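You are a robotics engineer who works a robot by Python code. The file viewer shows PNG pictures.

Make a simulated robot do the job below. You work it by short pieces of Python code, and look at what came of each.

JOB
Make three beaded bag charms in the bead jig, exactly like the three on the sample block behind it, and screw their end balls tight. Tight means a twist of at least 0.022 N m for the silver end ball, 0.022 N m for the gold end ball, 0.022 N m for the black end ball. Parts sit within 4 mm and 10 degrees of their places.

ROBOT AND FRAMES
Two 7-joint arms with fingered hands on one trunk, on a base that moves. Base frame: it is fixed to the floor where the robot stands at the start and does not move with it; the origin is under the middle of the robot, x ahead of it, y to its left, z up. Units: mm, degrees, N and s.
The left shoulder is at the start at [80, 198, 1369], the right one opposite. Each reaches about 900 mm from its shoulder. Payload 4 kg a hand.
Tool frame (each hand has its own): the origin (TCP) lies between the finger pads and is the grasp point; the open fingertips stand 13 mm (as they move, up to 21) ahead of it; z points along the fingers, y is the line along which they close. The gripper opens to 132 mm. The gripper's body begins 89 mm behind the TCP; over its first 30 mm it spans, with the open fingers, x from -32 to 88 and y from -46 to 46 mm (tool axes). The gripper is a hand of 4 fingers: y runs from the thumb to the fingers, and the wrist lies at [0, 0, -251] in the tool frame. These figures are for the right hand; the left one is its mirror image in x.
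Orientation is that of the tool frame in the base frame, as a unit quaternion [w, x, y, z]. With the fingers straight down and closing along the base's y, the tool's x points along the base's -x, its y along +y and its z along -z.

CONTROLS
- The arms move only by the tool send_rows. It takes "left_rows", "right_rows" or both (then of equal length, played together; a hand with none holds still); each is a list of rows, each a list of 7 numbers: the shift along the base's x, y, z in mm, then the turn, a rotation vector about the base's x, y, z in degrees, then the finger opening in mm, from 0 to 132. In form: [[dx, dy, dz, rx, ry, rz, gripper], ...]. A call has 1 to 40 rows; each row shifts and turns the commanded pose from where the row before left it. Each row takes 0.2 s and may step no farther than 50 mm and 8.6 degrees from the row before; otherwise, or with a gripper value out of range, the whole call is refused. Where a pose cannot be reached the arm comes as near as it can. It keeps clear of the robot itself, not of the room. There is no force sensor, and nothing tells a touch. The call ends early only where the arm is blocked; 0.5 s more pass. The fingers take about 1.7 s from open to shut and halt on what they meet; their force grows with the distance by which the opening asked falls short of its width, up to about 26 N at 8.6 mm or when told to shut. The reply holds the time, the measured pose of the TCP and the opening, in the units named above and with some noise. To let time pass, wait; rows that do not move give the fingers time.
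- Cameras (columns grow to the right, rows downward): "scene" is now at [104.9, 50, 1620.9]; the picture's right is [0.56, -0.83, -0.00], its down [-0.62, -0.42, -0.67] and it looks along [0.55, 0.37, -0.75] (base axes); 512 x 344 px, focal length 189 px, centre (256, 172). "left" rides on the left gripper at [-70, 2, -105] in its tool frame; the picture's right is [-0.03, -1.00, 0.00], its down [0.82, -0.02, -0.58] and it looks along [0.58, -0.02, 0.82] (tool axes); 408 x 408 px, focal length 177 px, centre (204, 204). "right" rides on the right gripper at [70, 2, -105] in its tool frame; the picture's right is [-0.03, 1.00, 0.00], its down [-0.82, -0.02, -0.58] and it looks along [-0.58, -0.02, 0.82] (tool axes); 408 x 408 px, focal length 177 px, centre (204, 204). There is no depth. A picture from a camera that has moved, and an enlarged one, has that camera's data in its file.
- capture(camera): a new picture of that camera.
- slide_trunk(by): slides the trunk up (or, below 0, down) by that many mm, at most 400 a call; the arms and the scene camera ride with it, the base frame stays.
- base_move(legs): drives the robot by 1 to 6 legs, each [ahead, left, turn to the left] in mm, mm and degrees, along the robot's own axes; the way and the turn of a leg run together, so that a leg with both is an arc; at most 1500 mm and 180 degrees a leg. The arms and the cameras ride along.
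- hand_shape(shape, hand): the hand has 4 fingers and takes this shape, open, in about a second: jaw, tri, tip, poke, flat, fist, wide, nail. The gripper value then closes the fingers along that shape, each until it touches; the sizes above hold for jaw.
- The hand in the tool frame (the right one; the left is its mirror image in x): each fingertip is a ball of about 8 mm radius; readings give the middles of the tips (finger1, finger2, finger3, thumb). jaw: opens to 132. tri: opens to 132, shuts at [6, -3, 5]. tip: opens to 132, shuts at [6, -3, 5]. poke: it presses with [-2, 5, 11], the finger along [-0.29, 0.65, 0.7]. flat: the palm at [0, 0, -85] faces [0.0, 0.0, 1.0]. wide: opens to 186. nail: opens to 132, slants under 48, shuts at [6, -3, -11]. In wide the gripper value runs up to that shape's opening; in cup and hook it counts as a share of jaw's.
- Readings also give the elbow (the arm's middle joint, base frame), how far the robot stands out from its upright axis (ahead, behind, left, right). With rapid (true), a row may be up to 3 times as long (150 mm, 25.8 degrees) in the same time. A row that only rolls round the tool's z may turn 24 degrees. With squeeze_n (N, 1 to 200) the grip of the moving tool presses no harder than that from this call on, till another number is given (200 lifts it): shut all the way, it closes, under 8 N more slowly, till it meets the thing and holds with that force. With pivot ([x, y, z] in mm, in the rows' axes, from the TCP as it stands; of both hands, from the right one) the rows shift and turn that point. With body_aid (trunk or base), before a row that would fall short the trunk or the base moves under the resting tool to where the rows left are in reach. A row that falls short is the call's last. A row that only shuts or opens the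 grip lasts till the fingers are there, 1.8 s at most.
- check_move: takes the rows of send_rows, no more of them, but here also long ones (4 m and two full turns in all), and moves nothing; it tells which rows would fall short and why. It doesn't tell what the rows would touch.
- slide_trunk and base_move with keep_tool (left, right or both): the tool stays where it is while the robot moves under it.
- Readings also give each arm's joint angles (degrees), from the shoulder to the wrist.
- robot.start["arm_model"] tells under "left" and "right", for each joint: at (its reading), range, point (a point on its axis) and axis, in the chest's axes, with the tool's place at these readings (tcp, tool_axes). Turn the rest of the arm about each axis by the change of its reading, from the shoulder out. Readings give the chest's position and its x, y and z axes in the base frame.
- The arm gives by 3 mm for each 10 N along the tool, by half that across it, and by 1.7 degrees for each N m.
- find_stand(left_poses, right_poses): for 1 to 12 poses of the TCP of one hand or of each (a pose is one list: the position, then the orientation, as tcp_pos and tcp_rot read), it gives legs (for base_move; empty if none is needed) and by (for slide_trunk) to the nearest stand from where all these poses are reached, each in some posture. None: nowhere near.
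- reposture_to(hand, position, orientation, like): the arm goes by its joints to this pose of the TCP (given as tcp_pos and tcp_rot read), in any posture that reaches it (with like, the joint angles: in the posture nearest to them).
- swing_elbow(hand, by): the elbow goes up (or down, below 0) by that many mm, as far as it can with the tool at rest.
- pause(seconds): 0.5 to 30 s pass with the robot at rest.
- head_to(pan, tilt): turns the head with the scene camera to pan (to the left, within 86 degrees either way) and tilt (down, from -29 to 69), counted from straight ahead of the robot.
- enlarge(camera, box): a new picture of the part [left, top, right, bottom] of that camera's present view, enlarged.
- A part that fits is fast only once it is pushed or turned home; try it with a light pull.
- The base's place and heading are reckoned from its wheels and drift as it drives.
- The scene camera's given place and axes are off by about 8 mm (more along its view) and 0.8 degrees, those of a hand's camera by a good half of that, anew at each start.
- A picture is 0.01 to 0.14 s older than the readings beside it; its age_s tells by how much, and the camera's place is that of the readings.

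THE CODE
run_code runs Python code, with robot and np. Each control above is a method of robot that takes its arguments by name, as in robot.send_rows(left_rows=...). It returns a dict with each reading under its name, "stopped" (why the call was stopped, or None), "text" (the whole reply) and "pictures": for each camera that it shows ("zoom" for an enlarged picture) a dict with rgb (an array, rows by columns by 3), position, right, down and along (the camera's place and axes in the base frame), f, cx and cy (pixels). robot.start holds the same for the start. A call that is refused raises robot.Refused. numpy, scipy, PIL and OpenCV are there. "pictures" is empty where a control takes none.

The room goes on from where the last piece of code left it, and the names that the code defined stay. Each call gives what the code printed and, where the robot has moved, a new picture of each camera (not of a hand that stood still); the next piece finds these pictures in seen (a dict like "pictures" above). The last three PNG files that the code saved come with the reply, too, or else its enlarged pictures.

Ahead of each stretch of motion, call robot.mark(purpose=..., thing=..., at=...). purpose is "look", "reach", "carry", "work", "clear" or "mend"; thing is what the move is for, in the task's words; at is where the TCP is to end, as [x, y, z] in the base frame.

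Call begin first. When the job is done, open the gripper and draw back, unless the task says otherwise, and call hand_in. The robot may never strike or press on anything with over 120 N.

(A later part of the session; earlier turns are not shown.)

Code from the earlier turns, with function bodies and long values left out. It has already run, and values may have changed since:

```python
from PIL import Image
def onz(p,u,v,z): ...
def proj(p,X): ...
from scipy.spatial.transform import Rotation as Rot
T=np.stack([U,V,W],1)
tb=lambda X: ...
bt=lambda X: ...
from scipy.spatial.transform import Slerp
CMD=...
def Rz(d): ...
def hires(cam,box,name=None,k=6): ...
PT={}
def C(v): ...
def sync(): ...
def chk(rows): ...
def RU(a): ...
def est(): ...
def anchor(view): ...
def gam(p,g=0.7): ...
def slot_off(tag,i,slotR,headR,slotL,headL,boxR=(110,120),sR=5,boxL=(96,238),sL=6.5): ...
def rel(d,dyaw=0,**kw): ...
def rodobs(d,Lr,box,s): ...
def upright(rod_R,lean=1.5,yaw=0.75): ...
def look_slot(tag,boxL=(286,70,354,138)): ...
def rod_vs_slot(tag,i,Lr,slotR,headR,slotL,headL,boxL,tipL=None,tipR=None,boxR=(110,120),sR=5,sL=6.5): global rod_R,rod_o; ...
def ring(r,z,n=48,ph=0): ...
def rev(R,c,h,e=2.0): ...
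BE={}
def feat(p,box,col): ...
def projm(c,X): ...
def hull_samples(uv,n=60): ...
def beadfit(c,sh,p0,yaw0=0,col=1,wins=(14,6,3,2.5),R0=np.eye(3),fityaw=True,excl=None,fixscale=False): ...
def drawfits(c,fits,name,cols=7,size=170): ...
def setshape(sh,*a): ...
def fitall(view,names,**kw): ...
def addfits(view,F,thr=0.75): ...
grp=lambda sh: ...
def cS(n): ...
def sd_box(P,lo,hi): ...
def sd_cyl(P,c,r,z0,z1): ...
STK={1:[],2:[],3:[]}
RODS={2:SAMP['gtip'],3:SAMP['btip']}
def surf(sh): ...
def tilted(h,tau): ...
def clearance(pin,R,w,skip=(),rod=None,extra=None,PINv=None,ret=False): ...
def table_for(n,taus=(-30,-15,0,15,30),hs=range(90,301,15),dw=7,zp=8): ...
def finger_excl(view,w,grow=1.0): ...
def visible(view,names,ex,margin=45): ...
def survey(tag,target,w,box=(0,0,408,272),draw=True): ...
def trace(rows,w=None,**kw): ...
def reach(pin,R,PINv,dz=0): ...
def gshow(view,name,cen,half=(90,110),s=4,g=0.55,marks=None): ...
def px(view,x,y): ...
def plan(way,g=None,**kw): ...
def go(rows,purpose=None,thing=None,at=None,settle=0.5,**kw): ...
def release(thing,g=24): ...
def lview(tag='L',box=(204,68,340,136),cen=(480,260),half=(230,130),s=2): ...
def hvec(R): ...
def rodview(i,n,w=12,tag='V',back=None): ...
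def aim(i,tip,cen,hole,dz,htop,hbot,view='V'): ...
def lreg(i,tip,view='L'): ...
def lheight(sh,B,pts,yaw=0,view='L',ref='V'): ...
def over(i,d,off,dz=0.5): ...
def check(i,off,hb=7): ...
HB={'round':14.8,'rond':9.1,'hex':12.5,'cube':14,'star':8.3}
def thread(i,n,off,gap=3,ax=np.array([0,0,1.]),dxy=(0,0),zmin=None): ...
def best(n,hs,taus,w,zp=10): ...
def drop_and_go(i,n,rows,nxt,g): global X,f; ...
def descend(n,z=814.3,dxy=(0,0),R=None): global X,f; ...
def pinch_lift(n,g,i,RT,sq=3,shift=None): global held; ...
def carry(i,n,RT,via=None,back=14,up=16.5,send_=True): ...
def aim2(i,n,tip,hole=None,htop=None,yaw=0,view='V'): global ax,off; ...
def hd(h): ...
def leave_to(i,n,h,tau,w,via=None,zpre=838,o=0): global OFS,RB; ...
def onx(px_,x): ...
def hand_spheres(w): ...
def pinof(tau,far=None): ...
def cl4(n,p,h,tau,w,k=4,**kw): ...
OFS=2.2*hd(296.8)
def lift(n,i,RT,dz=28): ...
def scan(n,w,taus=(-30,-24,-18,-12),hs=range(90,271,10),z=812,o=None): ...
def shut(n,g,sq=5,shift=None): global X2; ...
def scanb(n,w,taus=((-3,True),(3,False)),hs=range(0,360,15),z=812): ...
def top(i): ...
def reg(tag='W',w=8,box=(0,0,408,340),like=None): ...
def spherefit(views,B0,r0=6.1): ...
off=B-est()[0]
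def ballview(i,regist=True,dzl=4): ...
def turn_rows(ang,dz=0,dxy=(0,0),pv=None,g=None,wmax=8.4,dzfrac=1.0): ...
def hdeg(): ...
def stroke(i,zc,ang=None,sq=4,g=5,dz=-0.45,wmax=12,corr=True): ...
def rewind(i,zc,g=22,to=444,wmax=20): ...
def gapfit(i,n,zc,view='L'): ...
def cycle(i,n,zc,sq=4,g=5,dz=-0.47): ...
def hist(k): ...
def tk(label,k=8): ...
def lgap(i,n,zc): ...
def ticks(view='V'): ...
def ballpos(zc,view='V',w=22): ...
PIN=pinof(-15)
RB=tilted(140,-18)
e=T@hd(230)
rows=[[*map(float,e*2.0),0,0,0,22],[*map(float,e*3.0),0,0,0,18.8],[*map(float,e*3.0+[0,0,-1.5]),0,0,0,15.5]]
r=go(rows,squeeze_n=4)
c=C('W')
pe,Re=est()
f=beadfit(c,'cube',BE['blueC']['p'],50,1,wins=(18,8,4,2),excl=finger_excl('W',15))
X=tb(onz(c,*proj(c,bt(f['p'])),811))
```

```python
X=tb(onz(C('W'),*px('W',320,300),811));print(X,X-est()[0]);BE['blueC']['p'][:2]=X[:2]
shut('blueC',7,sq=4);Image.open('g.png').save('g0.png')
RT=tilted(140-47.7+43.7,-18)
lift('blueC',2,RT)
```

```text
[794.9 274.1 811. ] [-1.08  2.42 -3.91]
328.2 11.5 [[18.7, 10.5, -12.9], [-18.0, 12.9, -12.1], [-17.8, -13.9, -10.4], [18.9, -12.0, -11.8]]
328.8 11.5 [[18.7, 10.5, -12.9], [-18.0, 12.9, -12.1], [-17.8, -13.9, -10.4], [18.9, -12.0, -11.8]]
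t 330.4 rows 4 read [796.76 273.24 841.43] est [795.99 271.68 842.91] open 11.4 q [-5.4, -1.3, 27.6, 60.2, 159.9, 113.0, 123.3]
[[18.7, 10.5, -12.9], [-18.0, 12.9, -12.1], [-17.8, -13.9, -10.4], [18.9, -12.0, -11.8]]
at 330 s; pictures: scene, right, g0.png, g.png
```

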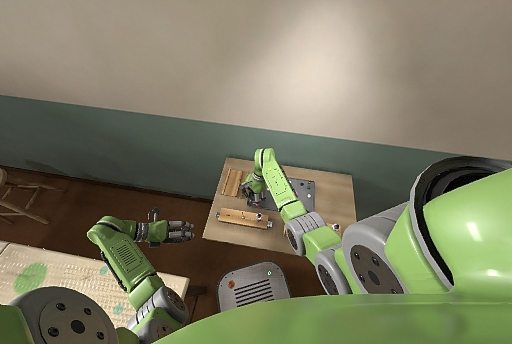

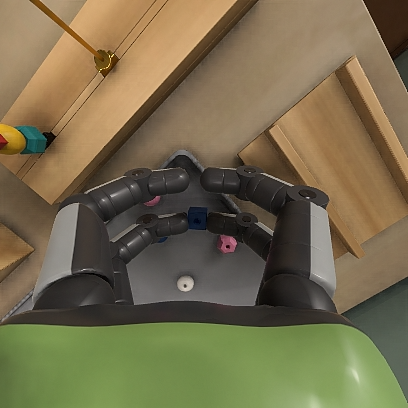

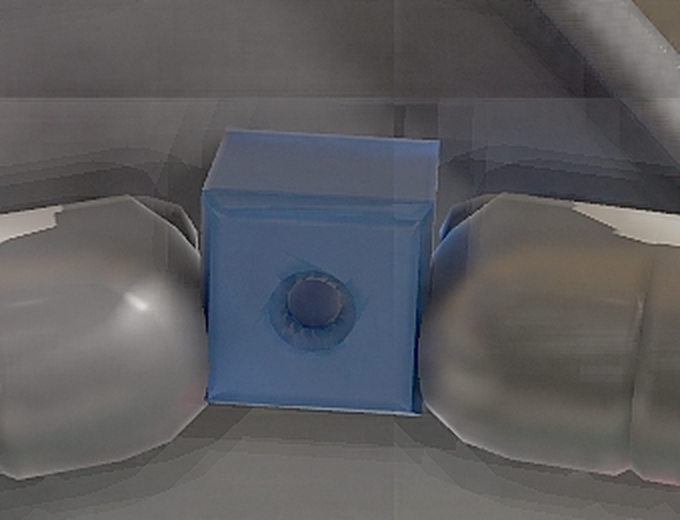

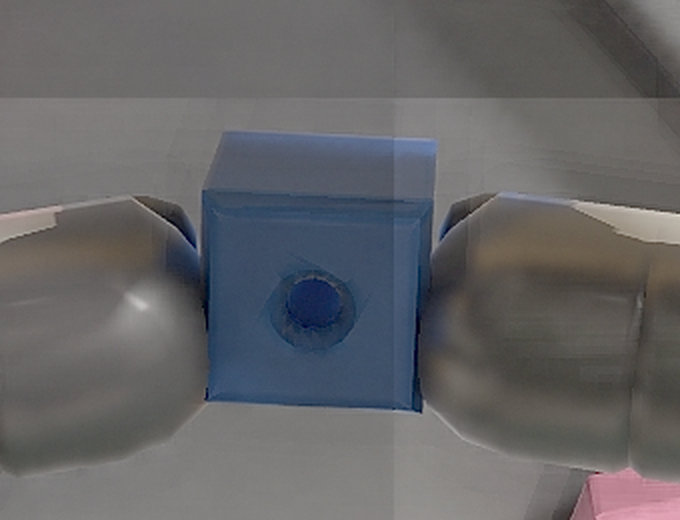

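```python
RT=tilted(137.5,-18)
rows=carry(2,'blueC',RT,via=[((765,270,905),tilted(138.5,-18))],back=15,up=17)
```

```text
7 (9, 'rod3')
t 333.0 rows 7 read [692.65 291.13 918.7 ] est [692.15 288.4  919.09] open 11.4 q [-17.3, -22.1, 40.1, 83.4, 152.1, 128.6, 132.7]
pnp V [-1.13 -0.76 -0.11  0.01 -0.01 -0.02] rms 0.71 max 1.3
used ['teal2', 'white2', 'blueD', 'pinkR'] pinch [691.21 288.85 919.35]
at 333 s; pictures: scene, right, v.png, l.png
```

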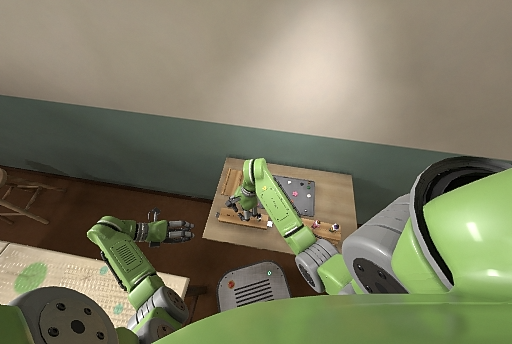

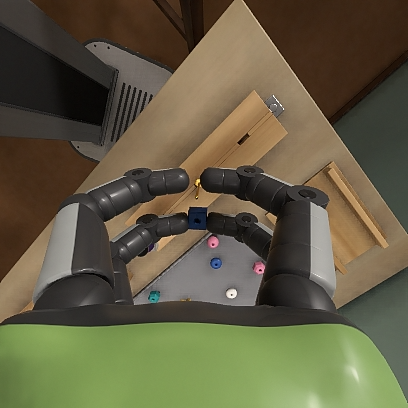

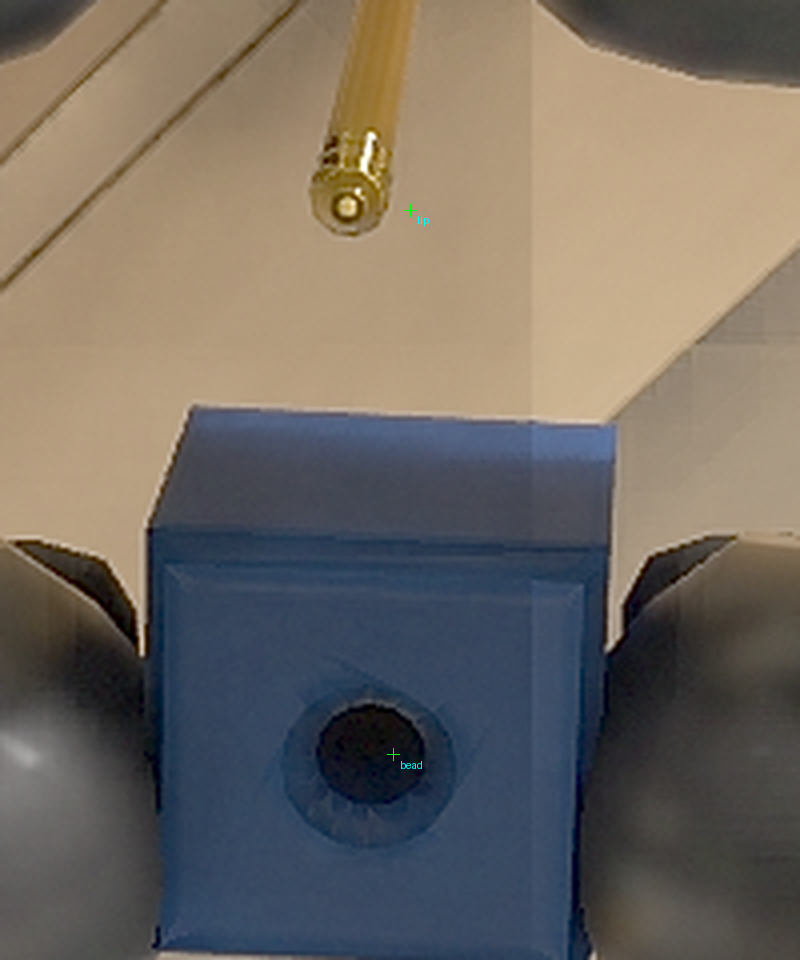

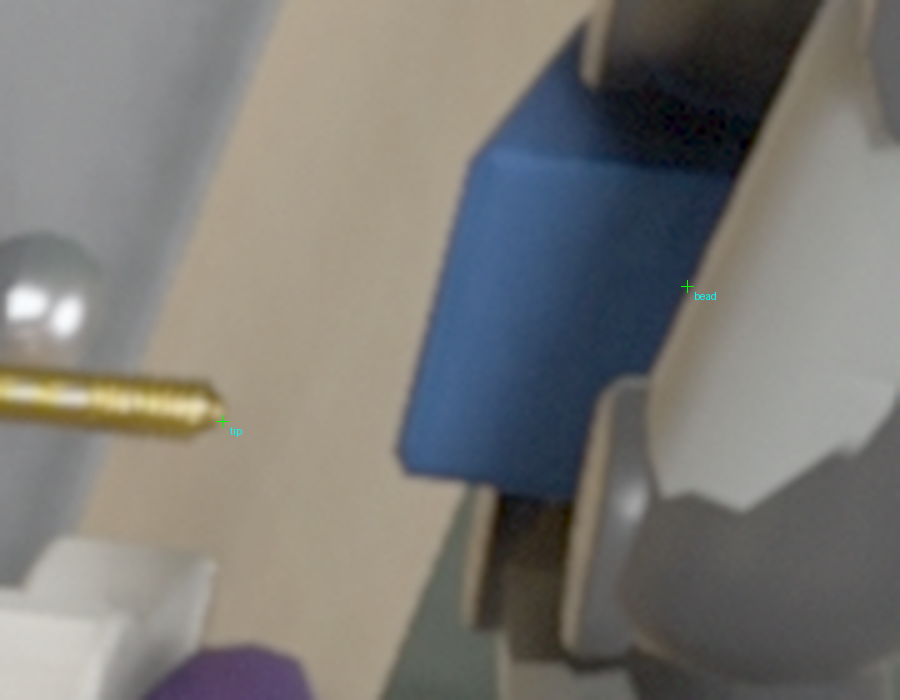

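```python
d=aim2(2,'blueC',(346,206),(371,754),yaw=43.5)
lreg(2,(226,412))
B=lheight('cube',est()[0]+off,[(398,458),(432,310),(470,162),(530,88),(575,35),(440,481),(410,475)],yaw=43.5);print(B,B-est()[0])
ax=np.array([0,0,1.]);off=B-est()[0];d=RODS[2]-B
for z in(915,900,885,870,860,850):
    print(z,cl4('blueC',np.r_[(RODS[2]-off)[:2],z],137.5,-18,22,rod=2,k=2))
over(2,d,off,dz=-2)
```

```text
tip [679.48 297.04 902.09] moved [-1.61 -1.49  0.  ]
bead [689.48 290.1  915.44] off [-1.73  1.25 -3.91] yaw 44.1 scale 0.989 inl 0.57 lean [-0.35 -2.04] shift [-10.04   6.69  -6.35]
left shift [ 0.01  1.72  0.98 -0.06 -0.01  0.03]
along ray [-0.09] res [ 0.55  0.75  0.17 -0.37 -0.69  1.55  0.96]
[689.46 290.12 915.52] [-1.76  1.28 -3.83]
915 [(18.2, 'rod3'), (77.2, 'jig')]
900 [(11.7, 'rod3'), (62.2, 'jig')]
885 [(5.4, 'rod3'), (47.2, 'jig')]
870 [(0.4, 'rod3'), (32.2, 'jig')]
860 [(-2.2, 'rod3'), (22.2, 'jig')]
850 [(-4.4, 'rod3'), (12.2, 'jig')]
t 334.3 rows 3 read [682.58 297.66 916.97] est [681.24 295.76 917.35] open 11.4 q [-19.3, -22.1, 39.3, 84.0, 152.9, 127.2, 135.4]
pnp V [-2.69 -1.14 -0.07  0.02 -0.03 -0.01] rms 0.82 max 1.4
used ['white2', 'blueD', 'pinkR'] bead - tip [ 0.19  0.27 11.89]
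at 334 s; pictures: scene, right, fits.png, v.png, l.png
```

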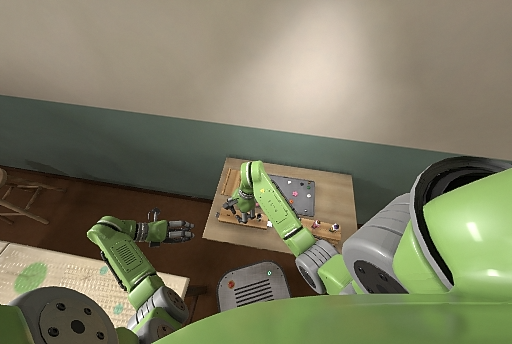

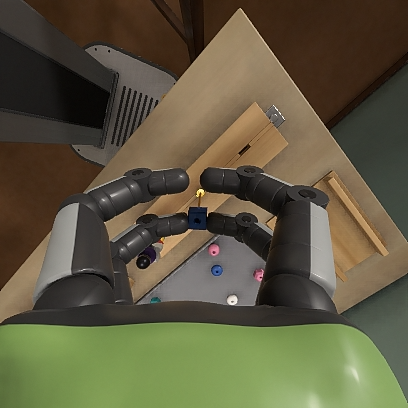

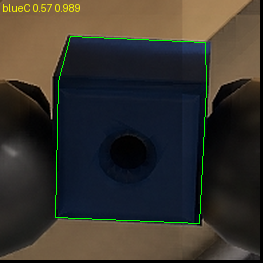

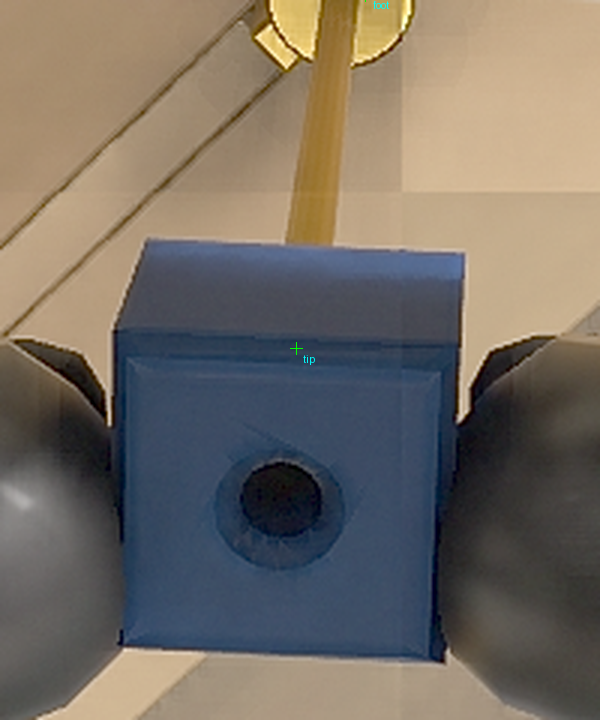

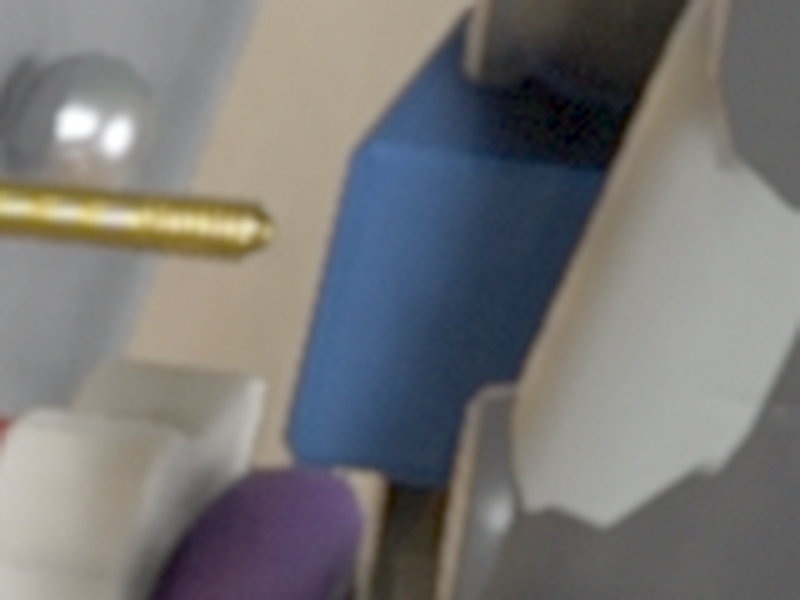

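```python
def thread(i,n,off,gap=3,zmin=None,lean=(0,0)):
    pe,Re=est();hb=HB[BE[n]['sh']]/2;t_=RODS[i]
    z1=t_[2]+hb+1;z3=top(i)+gap+hb
    if zmin: z3=max(z3,zmin+off[2])
    pts=[np.r_[t_[:2],z1],np.r_[t_[:2]+np.array(lean),z3]]
    if (pe+off)[2]<z1+0.5: pts[0][2]=(pe+off)[2]-1
    rows=plan([(p-off,Re) for p in pts],vmax=10,blend=0,nmin=3);r=go(rows)
    hires('right',[136,136,272,272],'V7');anchor('V7');gshow('V7','v',proj(C('V7'),bt(est()[0]+off)),half=(130,130),s=2.5)
    lview(box=(204,68,340,136) if i>1 else (204,0,340,136),cen=(480,260) if i>1 else (480,500),half=(260,150) if i>1 else (300,250),s=2 if i>1 else 1.5)
thread(2,'blueC',off,zmin=880)
scan('orange',25)
```

```text
t 336.5 rows 6 read [681.89 297.3  877.37] est [681.24 295.76 880.  ] open 11.4 q [-19.4, -19.6, 33.7, 81.2, 157.9, 118.4, 139.0]
orange -30 110:4pst 120:5tea 130:6tea 140:3yst 200:3yst 210:5pst
orange -24 110:2tea 120:2tea 130:2tea 140:2yst 200:3tea 210:6pst 220:1pst
orange -18 100:0pst 140:2tea 200:1tea 210:4tea 220:2pst
orange -12 210:1tea 220:2pst
at 336 s; pictures: scene, right, v.png, l.png
```

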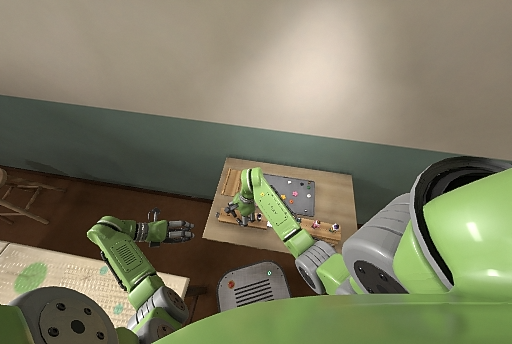

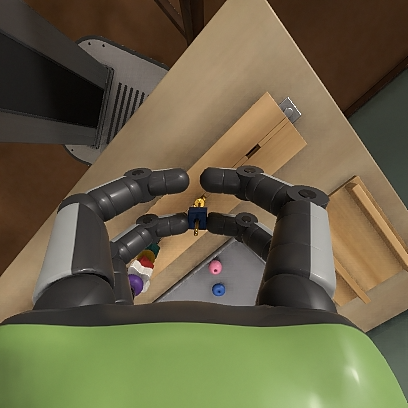

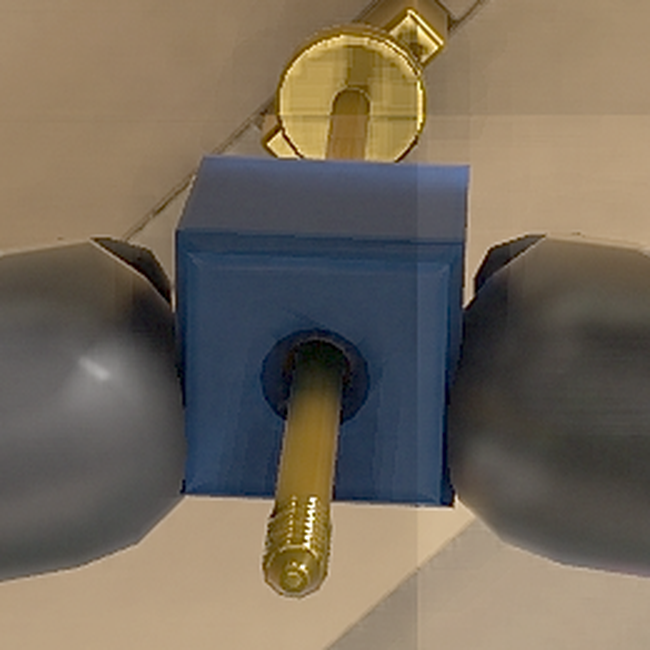

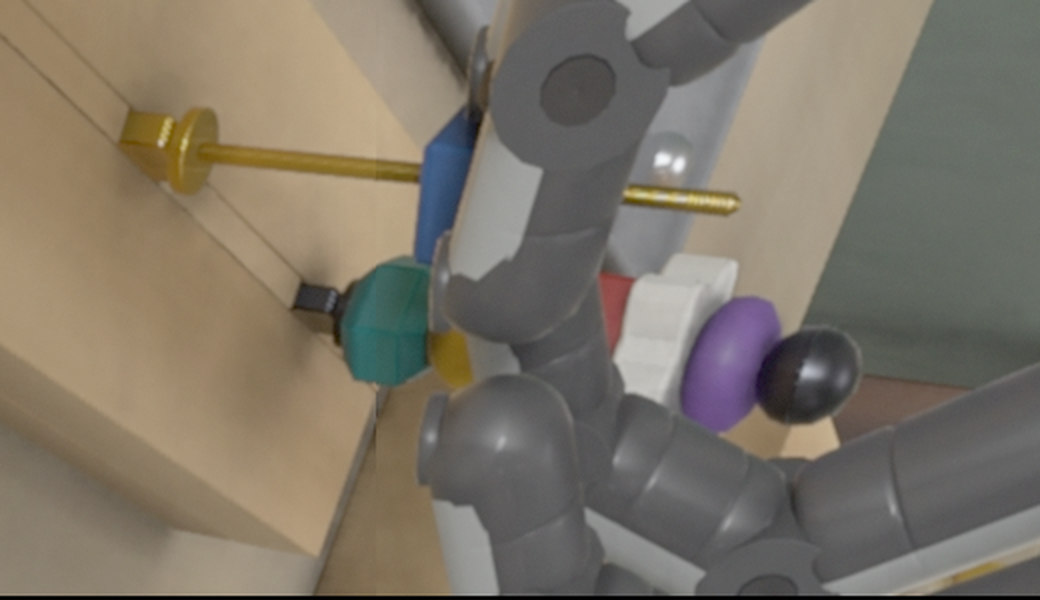

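```python
def leave_up(i,n,h,tau,w,via=None,zpre=838,o=(0,0,0),zup=922,first=(4,0)):
    global RB,OFS,PIN
    pe,Re=est();RB=tilted(h,tau);OFS=np.array(o,float);pre=np.r_[BE[n]['p'][:2],zpre]+OFS
    a=np.r_[pe[:2]+np.array(first),max(zup,pe[2]+16)];way=[(a,Re)]
    sl=Slerp([0,1],Rot.from_matrix([Re,RB]))
    if via is None:
        m1=np.r_[765,pe[1]*0.75+pre[1]*0.25,zup-2];m2=pre*0.85+m1*0.15;m2[2]=zpre+28
        via=[(m1,sl(0.35).as_matrix()),(m2,sl(0.92).as_matrix())]
    way+=via+[(pre,RB)];rows=plan(way,w,blend=0.6);tr=trace(rows,rod=i);print(len(rows),min(tr),chk(rows))
    if min(tr[2:])[0]<3: print(tr);raise RuntimeError('tight')
    return rows
print(cl4('orange',np.r_[BE['orange']['p'][:2],813],210,-22,25))
sync();rows=leave_up(2,'orange',210,-22,25)
for x in rows[:3]: x[6]=21
drop_and_go(2,'blueC',rows,'orange',21)
```

```text
[(4.0, 'orange'), (6.4, 'teal2'), (6.4, 'pstar'), (9.9, 'ystar')]
13 (6, 'rod3') True
released 337.4 18.4
t 341.7 rows 13 read [804.84  88.82 837.48] est [804.78  89.47 838.  ] open 23.5 q [11.3, -11.9, 49.3, 42.4, 129.4, 126.5, 28.8]
pnp V [-1.   -2.11  1.26  0.01 -0.03 -0.13] rms 1.80 max 4.0
used ['orange', 'silver', 'ystar', 'pinkR'] | pinch [804.74  86.83 836.9 ] | bead [804.5   89.71 808.55] map diff [-0.28  0.24  0.  ] yaw 0.0 scale 1.010 inl 0.83
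at 342 s; pictures: scene, right, fits.png, l.png
```

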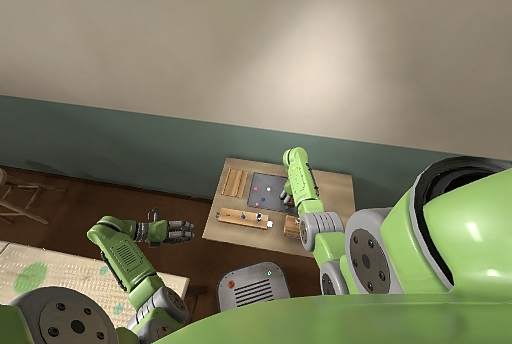

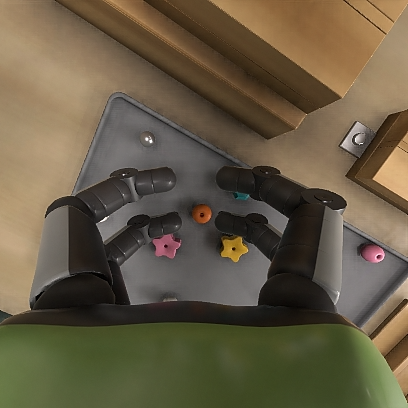

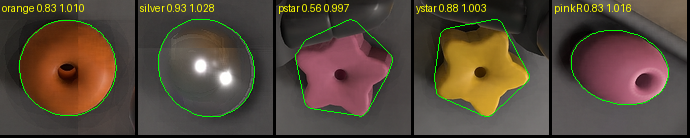

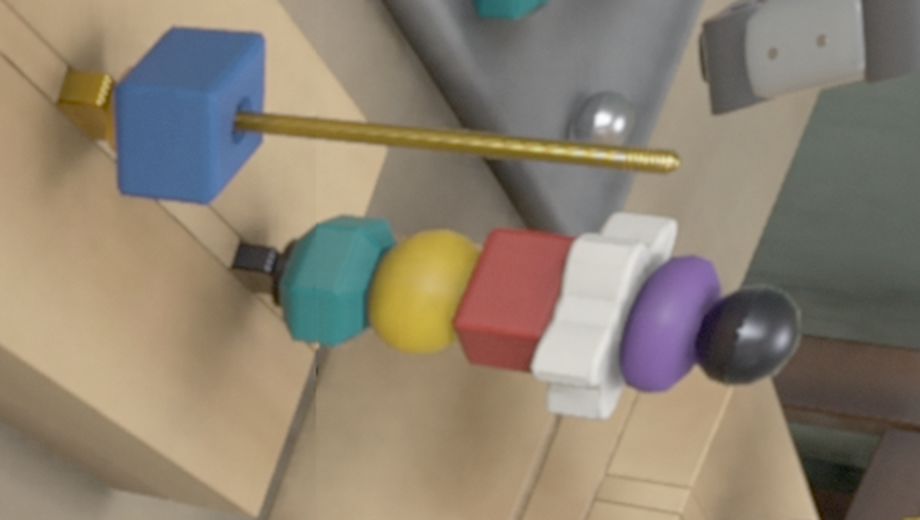

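```python
descend('orange',z=812.0)
```

```text
t 343.1 rows 3 read [804.62  92.8  813.11] est [804.5   89.71 812.  ] open 24.6 q [10.4, -8.5, 43.3, 41.7, 132.7, 120.9, 33.5]
pnp V [-1.28 -0.52  0.51  0.   -0.01 -0.02] rms 0.40 max 0.7
used ['orange', 'silver', 'ystar'] | pinch [804.45  90.48 813.27] | bead [804.75  89.52 808.55] map diff [-0.03  0.05  0.  ] yaw 0.0 scale 1.000 inl 0.83
bead - pinch [ 0.3  -0.96 -4.72]
at 343 s; pictures: scene, right, v.png
```

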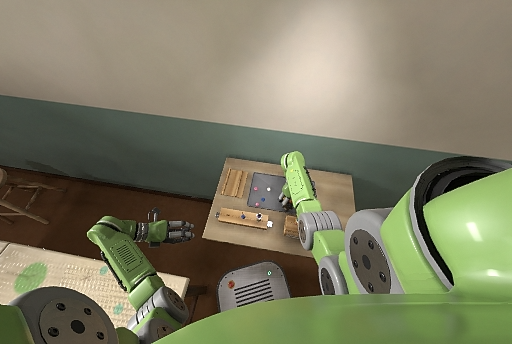

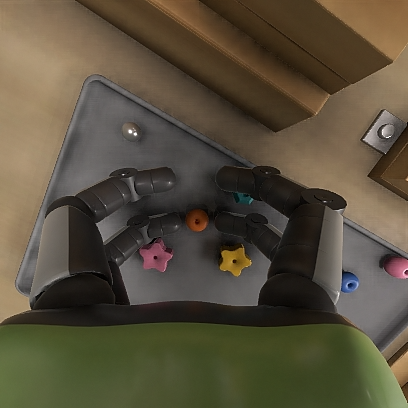

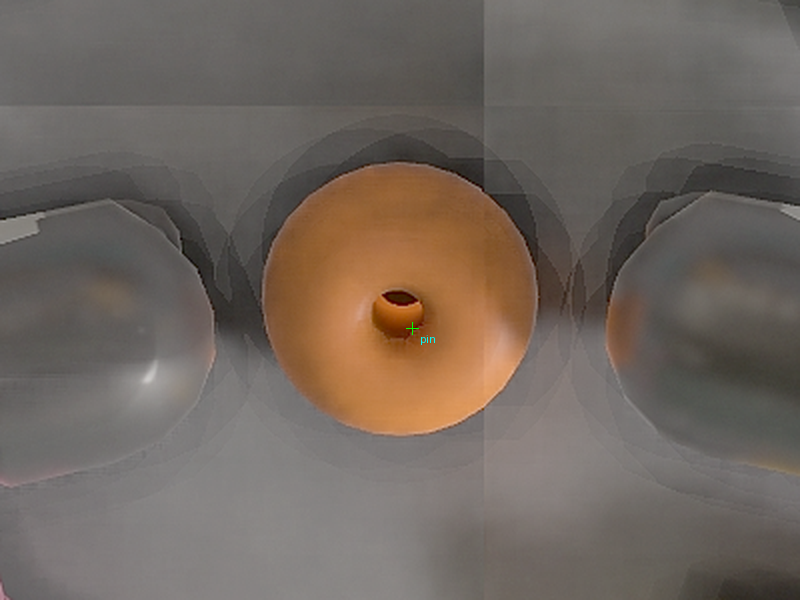

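```python
CMD['right'][0][2]-=0.5
shut('orange',8,sq=4);Image.open('g.png').save('g0.png')
for h in(150,165,180,195,210,225):
    print(h,[cl4('orange',np.r_[RODS[2][:2],z],h,-22,24,rod=2,k=1) for z in(900,885,870)])
RT=tilted(205,-22)
lift('orange',2,RT)
```

```text
344.4 10.4 [[18.1, 8.1, -12.3], [-18.0, 13.8, -11.2], [-17.5, -14.1, -10.9], [17.2, -12.3, -12.4]]
344.9 10.4 [[18.1, 8.1, -12.3], [-18.0, 13.8, -11.2], [-17.5, -14.1, -10.9], [17.2, -12.3, -12.4]]
150 [[(4.4, 'rod3')], [(-4.2, 'rod3')], [(-10.8, 'rod3')]]
165 [[(-1.4, 'rod3')], [(-9.3, 'rod3')], [(-18.5, 'rod3')]]
180 [[(-1.4, 'rod3')], [(-7.4, 'rod3')], [(-12.0, 'rod3')]]
195 [[(4.2, 'rod3')], [(-2.3, 'rod3')], [(-10.5, 'rod3')]]
210 [[(1.0, 'rod3')], [(-8.4, 'rod3')], [(-14.4, 'rod3')]]
225 [[(-0.1, 'rod3')], [(-9.1, 'rod3')], [(-9.1, 'rod3')]]
t 346.7 rows 4 read [805.34  92.04 840.85] est [804.45  90.48 840.77] open 10.3 q [10.5, -12.5, 49.6, 43.6, 128.8, 127.4, 29.6]
[[18.1, 8.1, -12.3], [-18.4, 13.7, -11.0], [-17.3, -13.7, -11.0], [17.2, -12.3, -12.4]]
at 347 s; pictures: scene, right, g0.png, g.png
```

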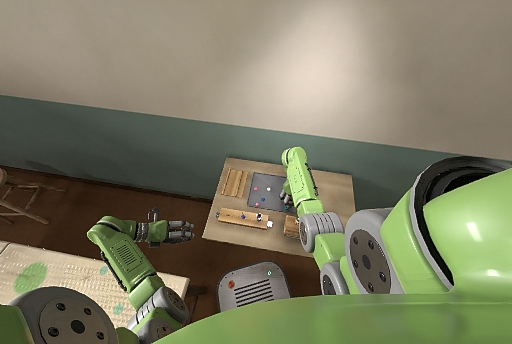

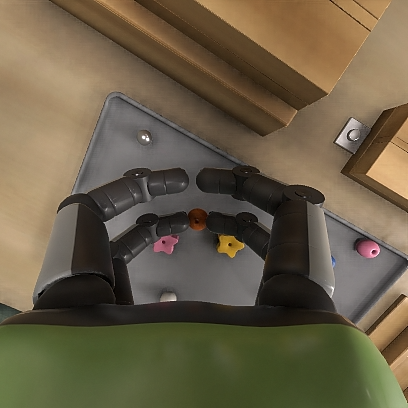

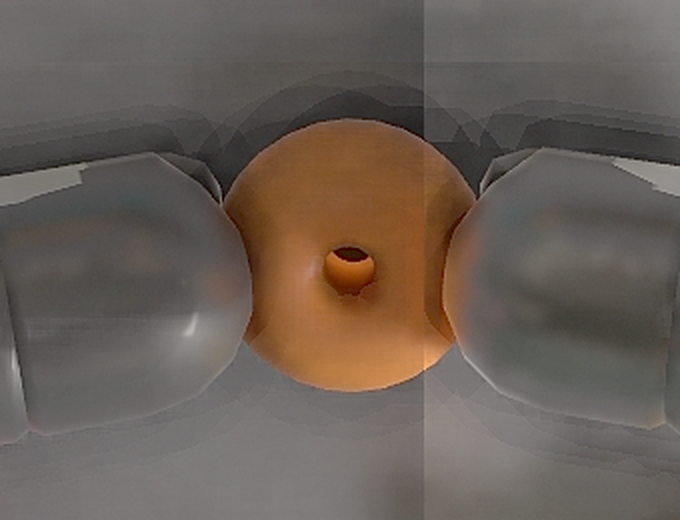

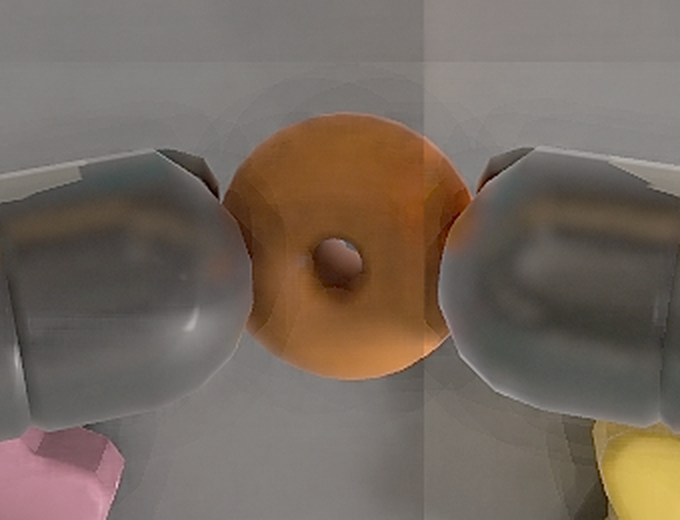

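```python
RB_={'round':8.5,'rond':8.8,'hex':9.6,'cube':9.9,'star':13.7,'ball':6.3}
_cl0=globals().get('_cl0',clearance)
def clearance(pin,R,w,skip=(),rod=None,extra=None,PINv=None,ret=False):
    out=_cl0(pin,R,w,skip,rod,extra,PINv,True);PINv=PIN if PINv is None else PINv;S=hand_spheres(w)
    P=np.array(pin)+(S[:,:3]-PINv)@R.T;r_=S[:,3]
    for i,t_ in RODS.items():
        if i==rod: continue
        z=836;ds=[(sd_cyl(P,t_,2,827,t_[2])-r_).min()]
        for n in STK[i]:
            sh=BE[n]['sh'];ds.append((sd_cyl(P,t_,RB_[sh],z,z+HB[sh]+0.5)-r_).min());z+=HB[sh]
        out['rod%d'%i]=min(ds)-4
    k=min(out,key=out.get);return out if ret else (out[k],k)
def roll(R,a): return Rot.from_rotvec(np.radians(a)*hvec(R)).as_matrix()@R
pe,Re=est();print('image right =',Re[:,1])
# top of the bead leans to image left (-y): turn so that it goes to +y
Rr=roll(tilted(198,-22),-9);print(Rr@Re.T@Rz(0)@np.array([0,0,1.]), (roll(Re,-9)@Re.T@(np.array([0,0,1.])-0.2*Re[:,1]))@Re[:,1])
for sgn in(9,-9):
    R_=roll(tilted(198,-22),sgn);print(sgn,[(lambda c:(round(c[0],1),c[1]))(clearance(np.r_[RODS[2][:2],z],R_,24,rod=2)) for z in(915,900,890)])
```

```text
image right = [-0.5   0.86 -0.  ]
[ 0.05 -0.15  0.99] -0.35798667060120826
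9 [(np.float64(25.1), 'rod3'), (np.float64(18.1), 'rod3'), (np.float64(15.0), 'rod3')]
-9 [(np.float64(16.8), 'rod3'), (np.float64(7.0), 'rod3'), (np.float64(0.3), 'rod3')]
at 347 s; pictures: none, as the robot has not moved
```

```python
RT=roll(tilted(195,-22),10)
rows=carry(2,'orange',RT,via=[((800,170,885),roll(tilted(205,-22),3)),((770,285,922),roll(tilted(197,-22),8))],back=13,up=16)
```

```text
11 (29, 'block')
t 349.7 rows 11 read [692.31 302.39 918.11] est [692.24 299.52 918.09] open 10.2 q [-26.2, -11.5, 58.0, 44.1, 123.6, 150.6, 67.8]
pnp V [-0.89 -1.04  1.36  0.05 -0.03 -0.08] rms 0.78 max 1.3
used ['silver', 'pinkH'] pinch [691.9  299.25 919.5 ]
at 350 s; pictures: scene, right, v.png, l.png
```

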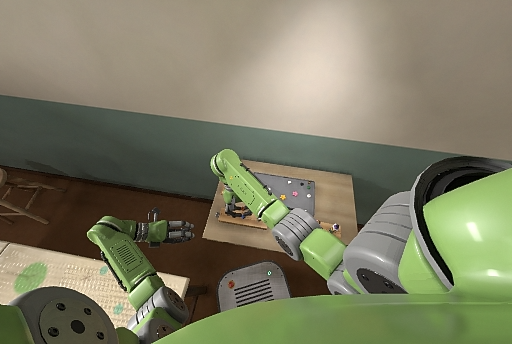

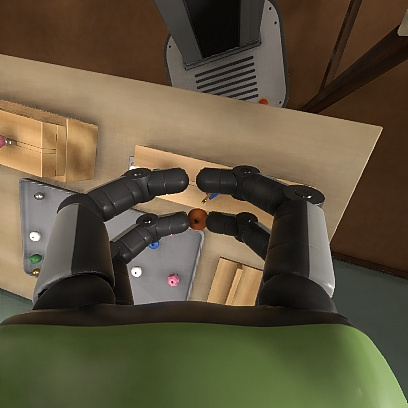

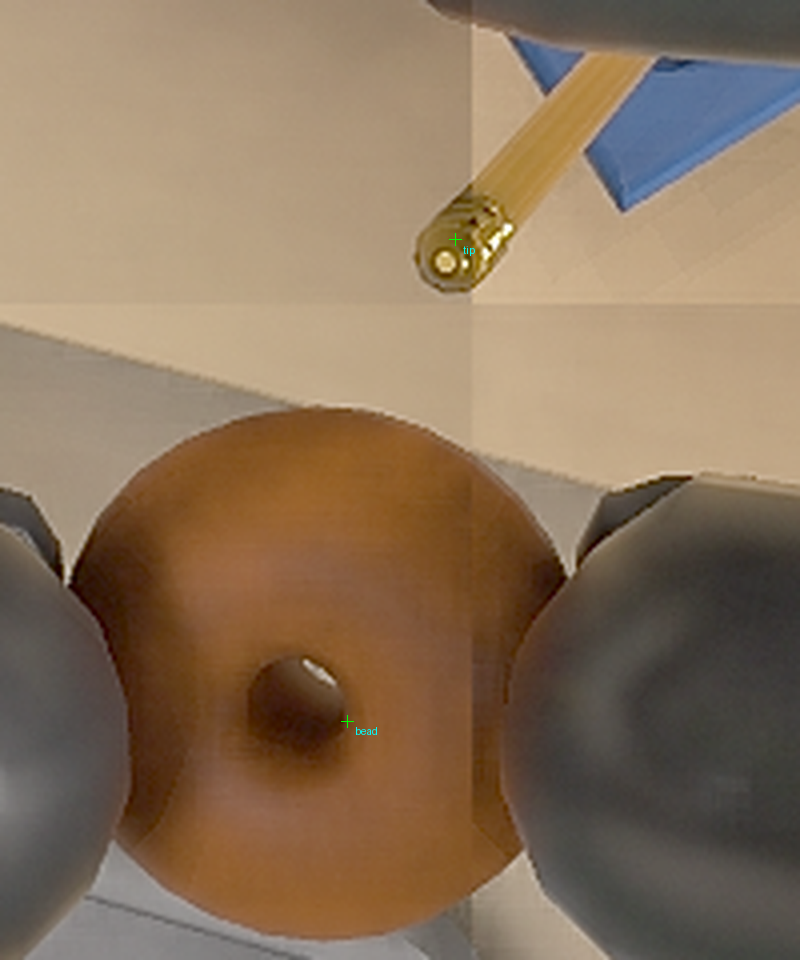

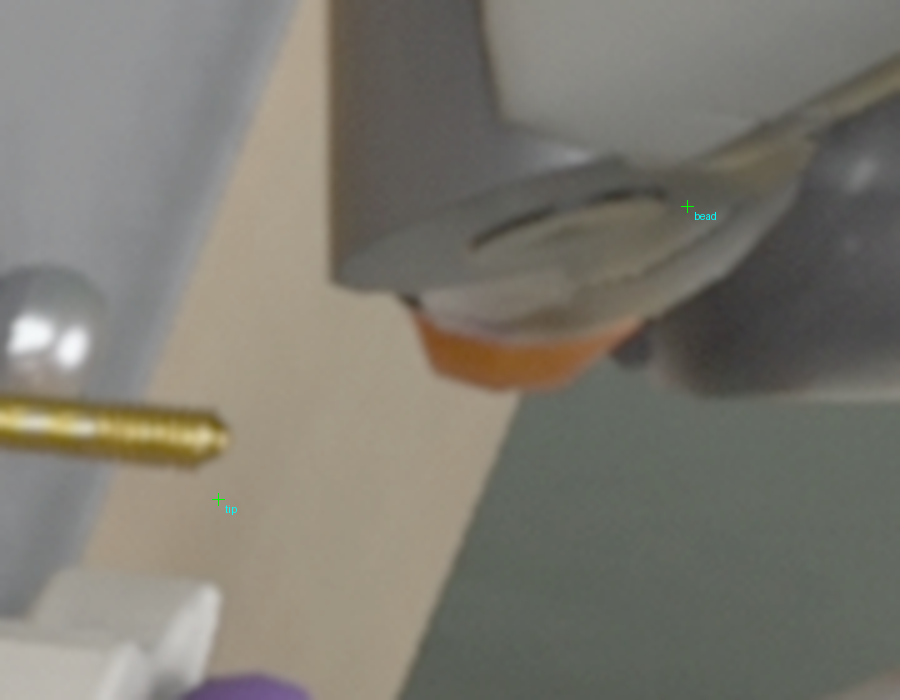

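```python
d=aim2(2,'orange',(444,261),(297,704),htop=3.0)
lreg(2,(229,439))
B=lheight('rond',est()[0]+off,[(415,315),(436,368),(470,386),(515,393),(565,385),(605,355),(640,322)]);print(B,B-est()[0])
off=B-est()[0];d=RODS[2]-B;print(d)
over(2,d,off,dz=min(0.5,d[2]+4.55+4))
```

```text
tip [680.32 296.82 902.09] moved [ 0.83 -0.22  0.  ]
bead [691.21 297.79 915.28] off [-0.69 -1.46 -4.22] yaw -0.0 scale 0.977 inl 0.70 lean [ 0.13 -0.74] shift [-10.88  -1.02  -8.64]
left shift [ 0.25  1.28  0.6  -0.04 -0.    0.02]
along ray [3.53] res [2.09 2.07 1.04 1.06 1.08 0.21 0.83]
[692.45 297.34 912.01] [ 0.55 -1.9  -7.49]
[-12.14  -0.52  -9.92]
t 351.1 rows 3 read [679.81 300.23 917.84] est [679.76 298.73 918.13] open 10.2 q [-27.4, -13.4, 58.3, 46.0, 123.9, 150.9, 68.9]
pnp V [-1.12 -1.02  0.44  0.04 -0.03 -0.  ] rms 0.26 max 0.4
used ['silver', 'pinkH'] bead - tip [ 0.16 -0.3   7.92]
at 351 s; pictures: scene, right, fits.png, v.png, l.png
```

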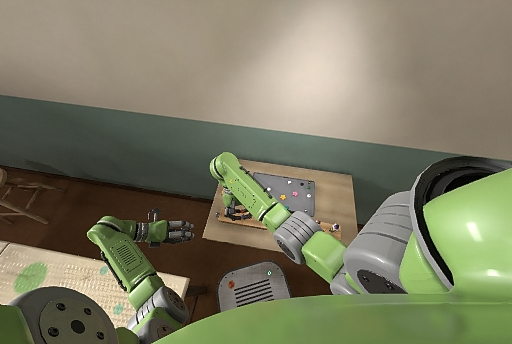

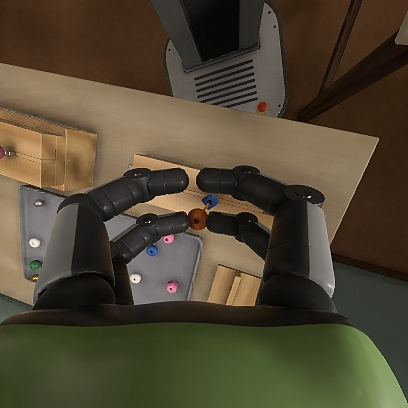

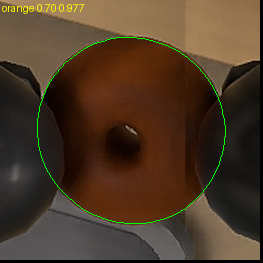

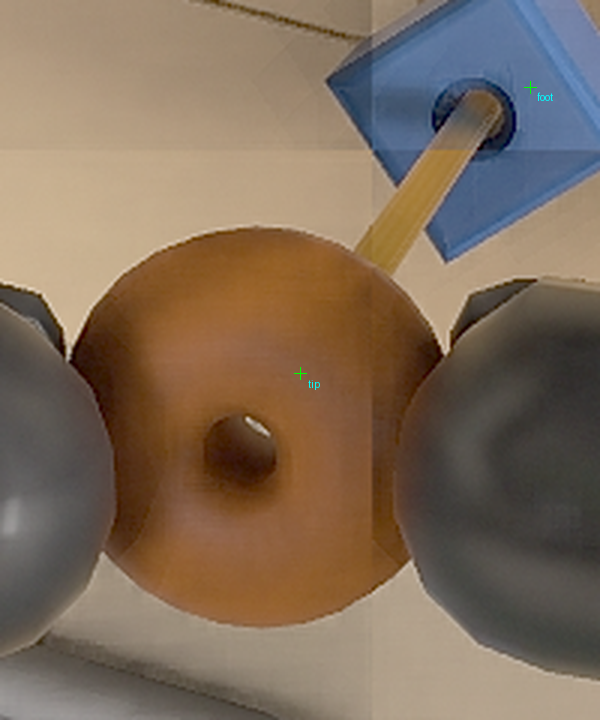

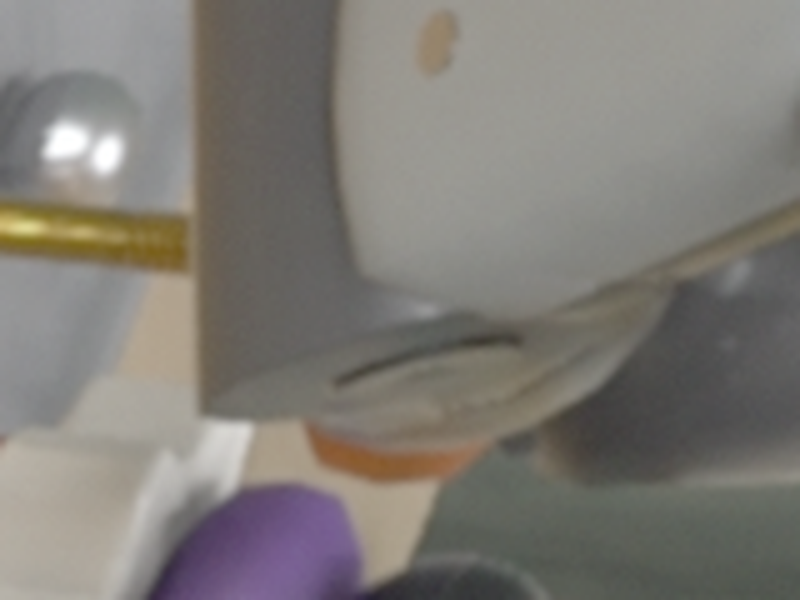

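```python
print([(lambda c:(round(c[0],1),c[1]))(clearance(np.r_[RODS[2][:2]-off[:2],z],RT,24,rod=2)) for z in(890,880,870)])
thread(2,'orange',off,zmin=880)
scan('blackR',24,taus=(-20,-14,-8,8,14,20),z=813)
```

```text
[(np.float64(17.2), 'rod3'), (np.float64(12.3), 'rod3'), (np.float64(10.0), 'rod3')]
t 353.1 rows 6 read [680.88 302.27 881.34] est [679.76 298.73 880.  ] open 10.2 q [-27.5, -8.3, 47.0, 48.4, 130.5, 142.5, 75.3]
blackR -20 120:0rim 240:0rim
blackR -14 120:0rim 130:1gre 240:0rim
blackR -8 120:0rim 130:1gre
blackR 8 190:1gol 230:2rim 240:0rim
blackR 14 120:0rim 130:1gol 190:1gol 230:2rim 240:0rim
blackR 20 120:0rim 130:2rim 190:1gre 230:2gol 240:0rim
at 353 s; pictures: scene, right, v.png, l.png
```

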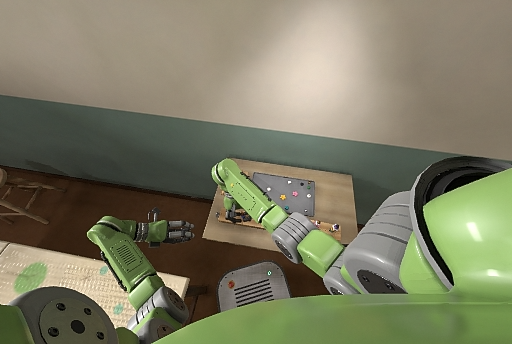

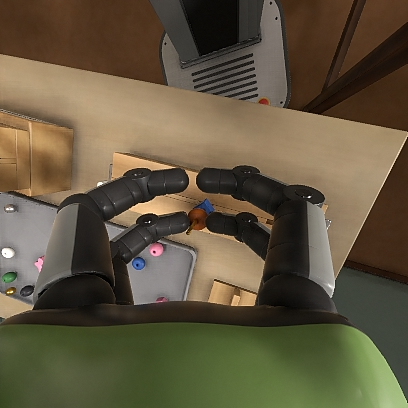

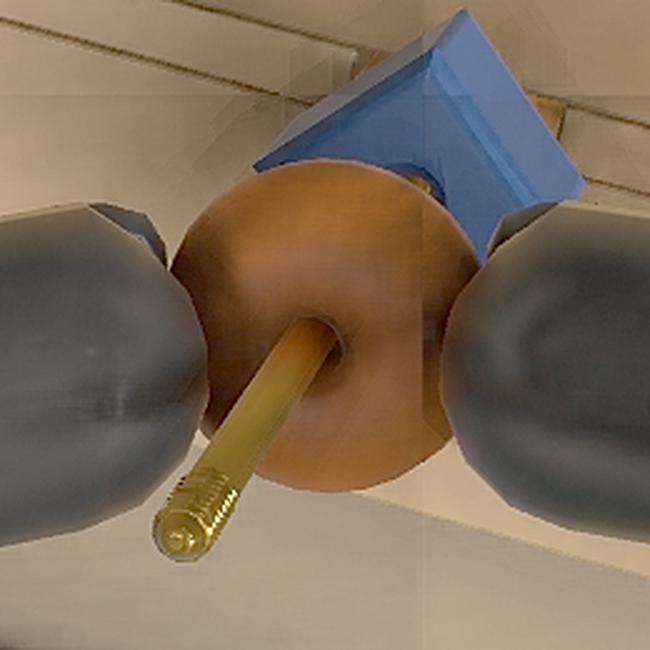

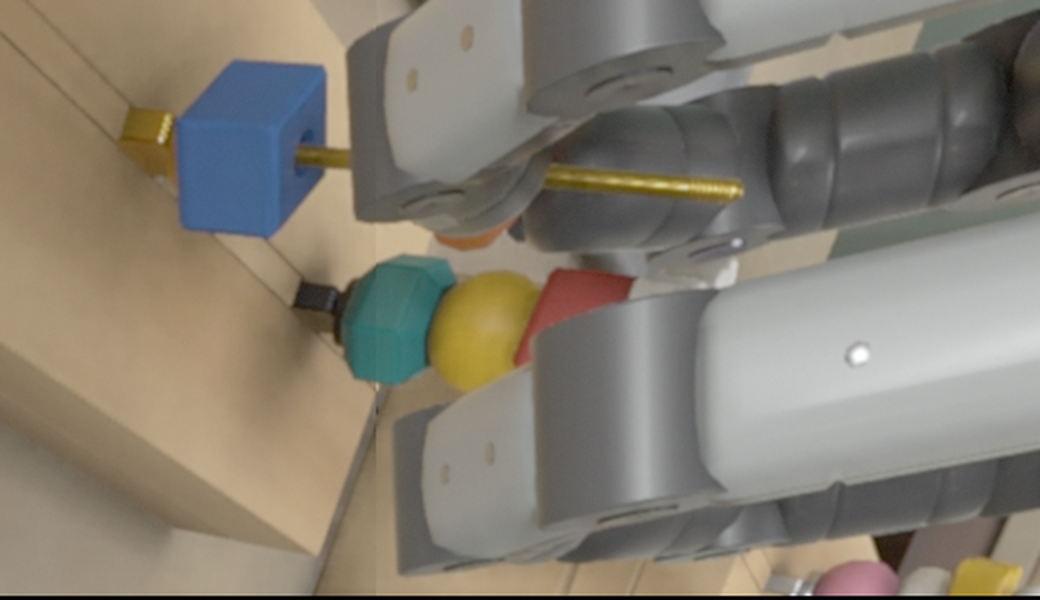

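```python
print(BE['green'],BE['blackR'])
scan('blackR',23,taus=(-20,-12,-5,5,12,20,28),hs=list(range(100,440,6)),z=814)
SHAPE='jaw';print('jaw');scan('blackR',23,taus=(-12,-5,5,12,20),hs=list(range(100,440,6)),z=814);SHAPE='nail'
```

```text
{'sh': 'round', 'col': 1, 'p': array([893.15,  11.91, 811.4 ]), 'yaw': np.float64(359.9998758809889), 'on': True} {'sh': 'round', 'col': 0, 'p': array([906.5,  46.3, 811.4]), 'yaw': np.float64(359.9999019869672), 'on': True}
blackR -20 100:0rim 106:0rim 112:1rim 118:1rim 124:2rim 130:0gre 232:1gre 238:1rim 244:1rim 250:0rim 256:0rim 262:0rim 268:0rim 292:1rim 298:1rim 304:2rim 310:3rim 316:1gre 370:2gre 376:0gol 406:1gol 412:3rim 418:2rim 424:1rim 430:1rim 436:0rim
blackR -12 100:0rim 106:0rim 112:1rim 118:1rim 124:2rim 130:1gre 184:2gre 244:1rim 250:1rim 298:0gre 304:2rim 310:1gol 370:2gol 406:2gol 412:3rim 418:2rim 424:1rim 430:1rim 436:0rim
blackR -5 100:0rim 106:0rim 112:1rim 118:1rim 124:2rim 130:2gre 184:1gre 190:1gol 244:1gre 304:1gre 400:0gol 406:2whi 412:2whi 418:2rim 424:1rim 430:1rim 436:0rim
blackR 5 124:1gre 184:0gre 190:1gol 220:0gol 226:2whi 232:2whi 238:2rim 244:1rim 250:1rim 256:0rim 262:0rim 268:0rim 274:0rim 280:0rim 286:0rim 292:1rim 298:1rim 304:2rim 310:2gre 364:1gre 370:1gol 424:1gre
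blackR 12 118:0gre 124:2rim 130:1gol 190:2gol 226:2gol 232:3rim 238:2rim 244:1rim 250:1rim 256:0rim 262:0rim 268:0rim 274:0rim 280:0rim 286:0rim 292:1rim 298:1rim 304:2rim 310:1gre 424:1rim 430:1rim
blackR 20 112:1rim 118:1rim 124:2rim 130:3rim 136:1gre 190:2gre 196:0gol 226:1gol 232:3rim 238:2rim 244:1rim 250:1rim 256:0rim 262:0rim 268:0rim 274:0rim 280:0rim 286:0rim 292:1rim 298:1rim 304:2rim 310:0gre 412:1gre 418:1rim 424:1rim 430:0rim 436:0rim
blackR 28 100:0rim 106:0rim 112:1rim 118:1rim 124:2rim 130:3rim 136:2gre 190:0gre 196:0gol 232:2gol 238:2rim 244:1rim 250:1rim 256:0rim 262:0rim 286:0rim 292:0rim 298:1rim 424:1rim 430:0rim 436:0rim
jaw
blackR -12 100:1rim 106:1rim 112:2rim 118:2rim 124:3rim 130:2gre 136:0gre 178:2gre 184:3gre 190:3gol 196:2gol 244:2rim 250:1rim 298:1gre 304:3rim 310:1gol 364:1gre 370:3gre 376:4gol 382:3gol 388:2gol 394:2gol 400:3gol 406:5gol 412:4rim 418:3rim 424:2rim 430:1rim 436:1rim
blackR -5 100:1rim 106:1rim 112:2rim 118:2rim 124:3rim 130:3gre 136:1gre 178:1gre 184:3gre 190:4gre 196:1gre 244:1gre 304:1gol 394:3gol 400:4gol 406:5rim 412:4rim 418:3rim 424:2rim 430:1rim 436:1rim
blackR 5 124:1gol 178:0gre 184:2gre 190:2rim 196:1rim 202:1rim 208:2rim 214:3gol 220:4gol 226:5rim 232:4rim 238:3rim 244:2rim 250:1rim 256:1rim 262:1rim 268:1rim 274:1rim 280:1rim 286:1rim 292:2rim 298:2rim 304:3rim 310:3gre 316:1gre 358:1gre 364:3gre 370:4gre 376:1gre 424:1gre
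blackR 12 118:1gre 124:3rim 130:1gol 184:1gre 190:3gre 196:4gol 202:3gol 208:2gol 214:2gol 220:3gol 226:5gol 232:4rim 238:3rim 244:2rim 250:1rim 256:1rim 262:1rim 268:1rim 274:1rim 280:1rim 286:1rim 292:2rim 298:2rim 304:3rim 310:2gre 316:0gre 424:2rim 430:1rim
blackR 20 112:1gre 118:2rim 124:3rim 130:4rim 136:3gre 142:1gre 184:0gre 190:2gre 196:4gol 202:3gol 208:2gol 214:2gol 220:2gol 226:4gol 232:4rim 238:3rim 244:2rim 250:1rim 256:1rim 262:1rim 268:1rim 274:1rim 280:1rim 286:1rim 292:2rim 298:2rim 304:3rim 310:1gre 412:1gre 418:3rim 424:2rim 430:1rim 436:1rim
at 353 s; pictures: none, as the robot has not moved
```

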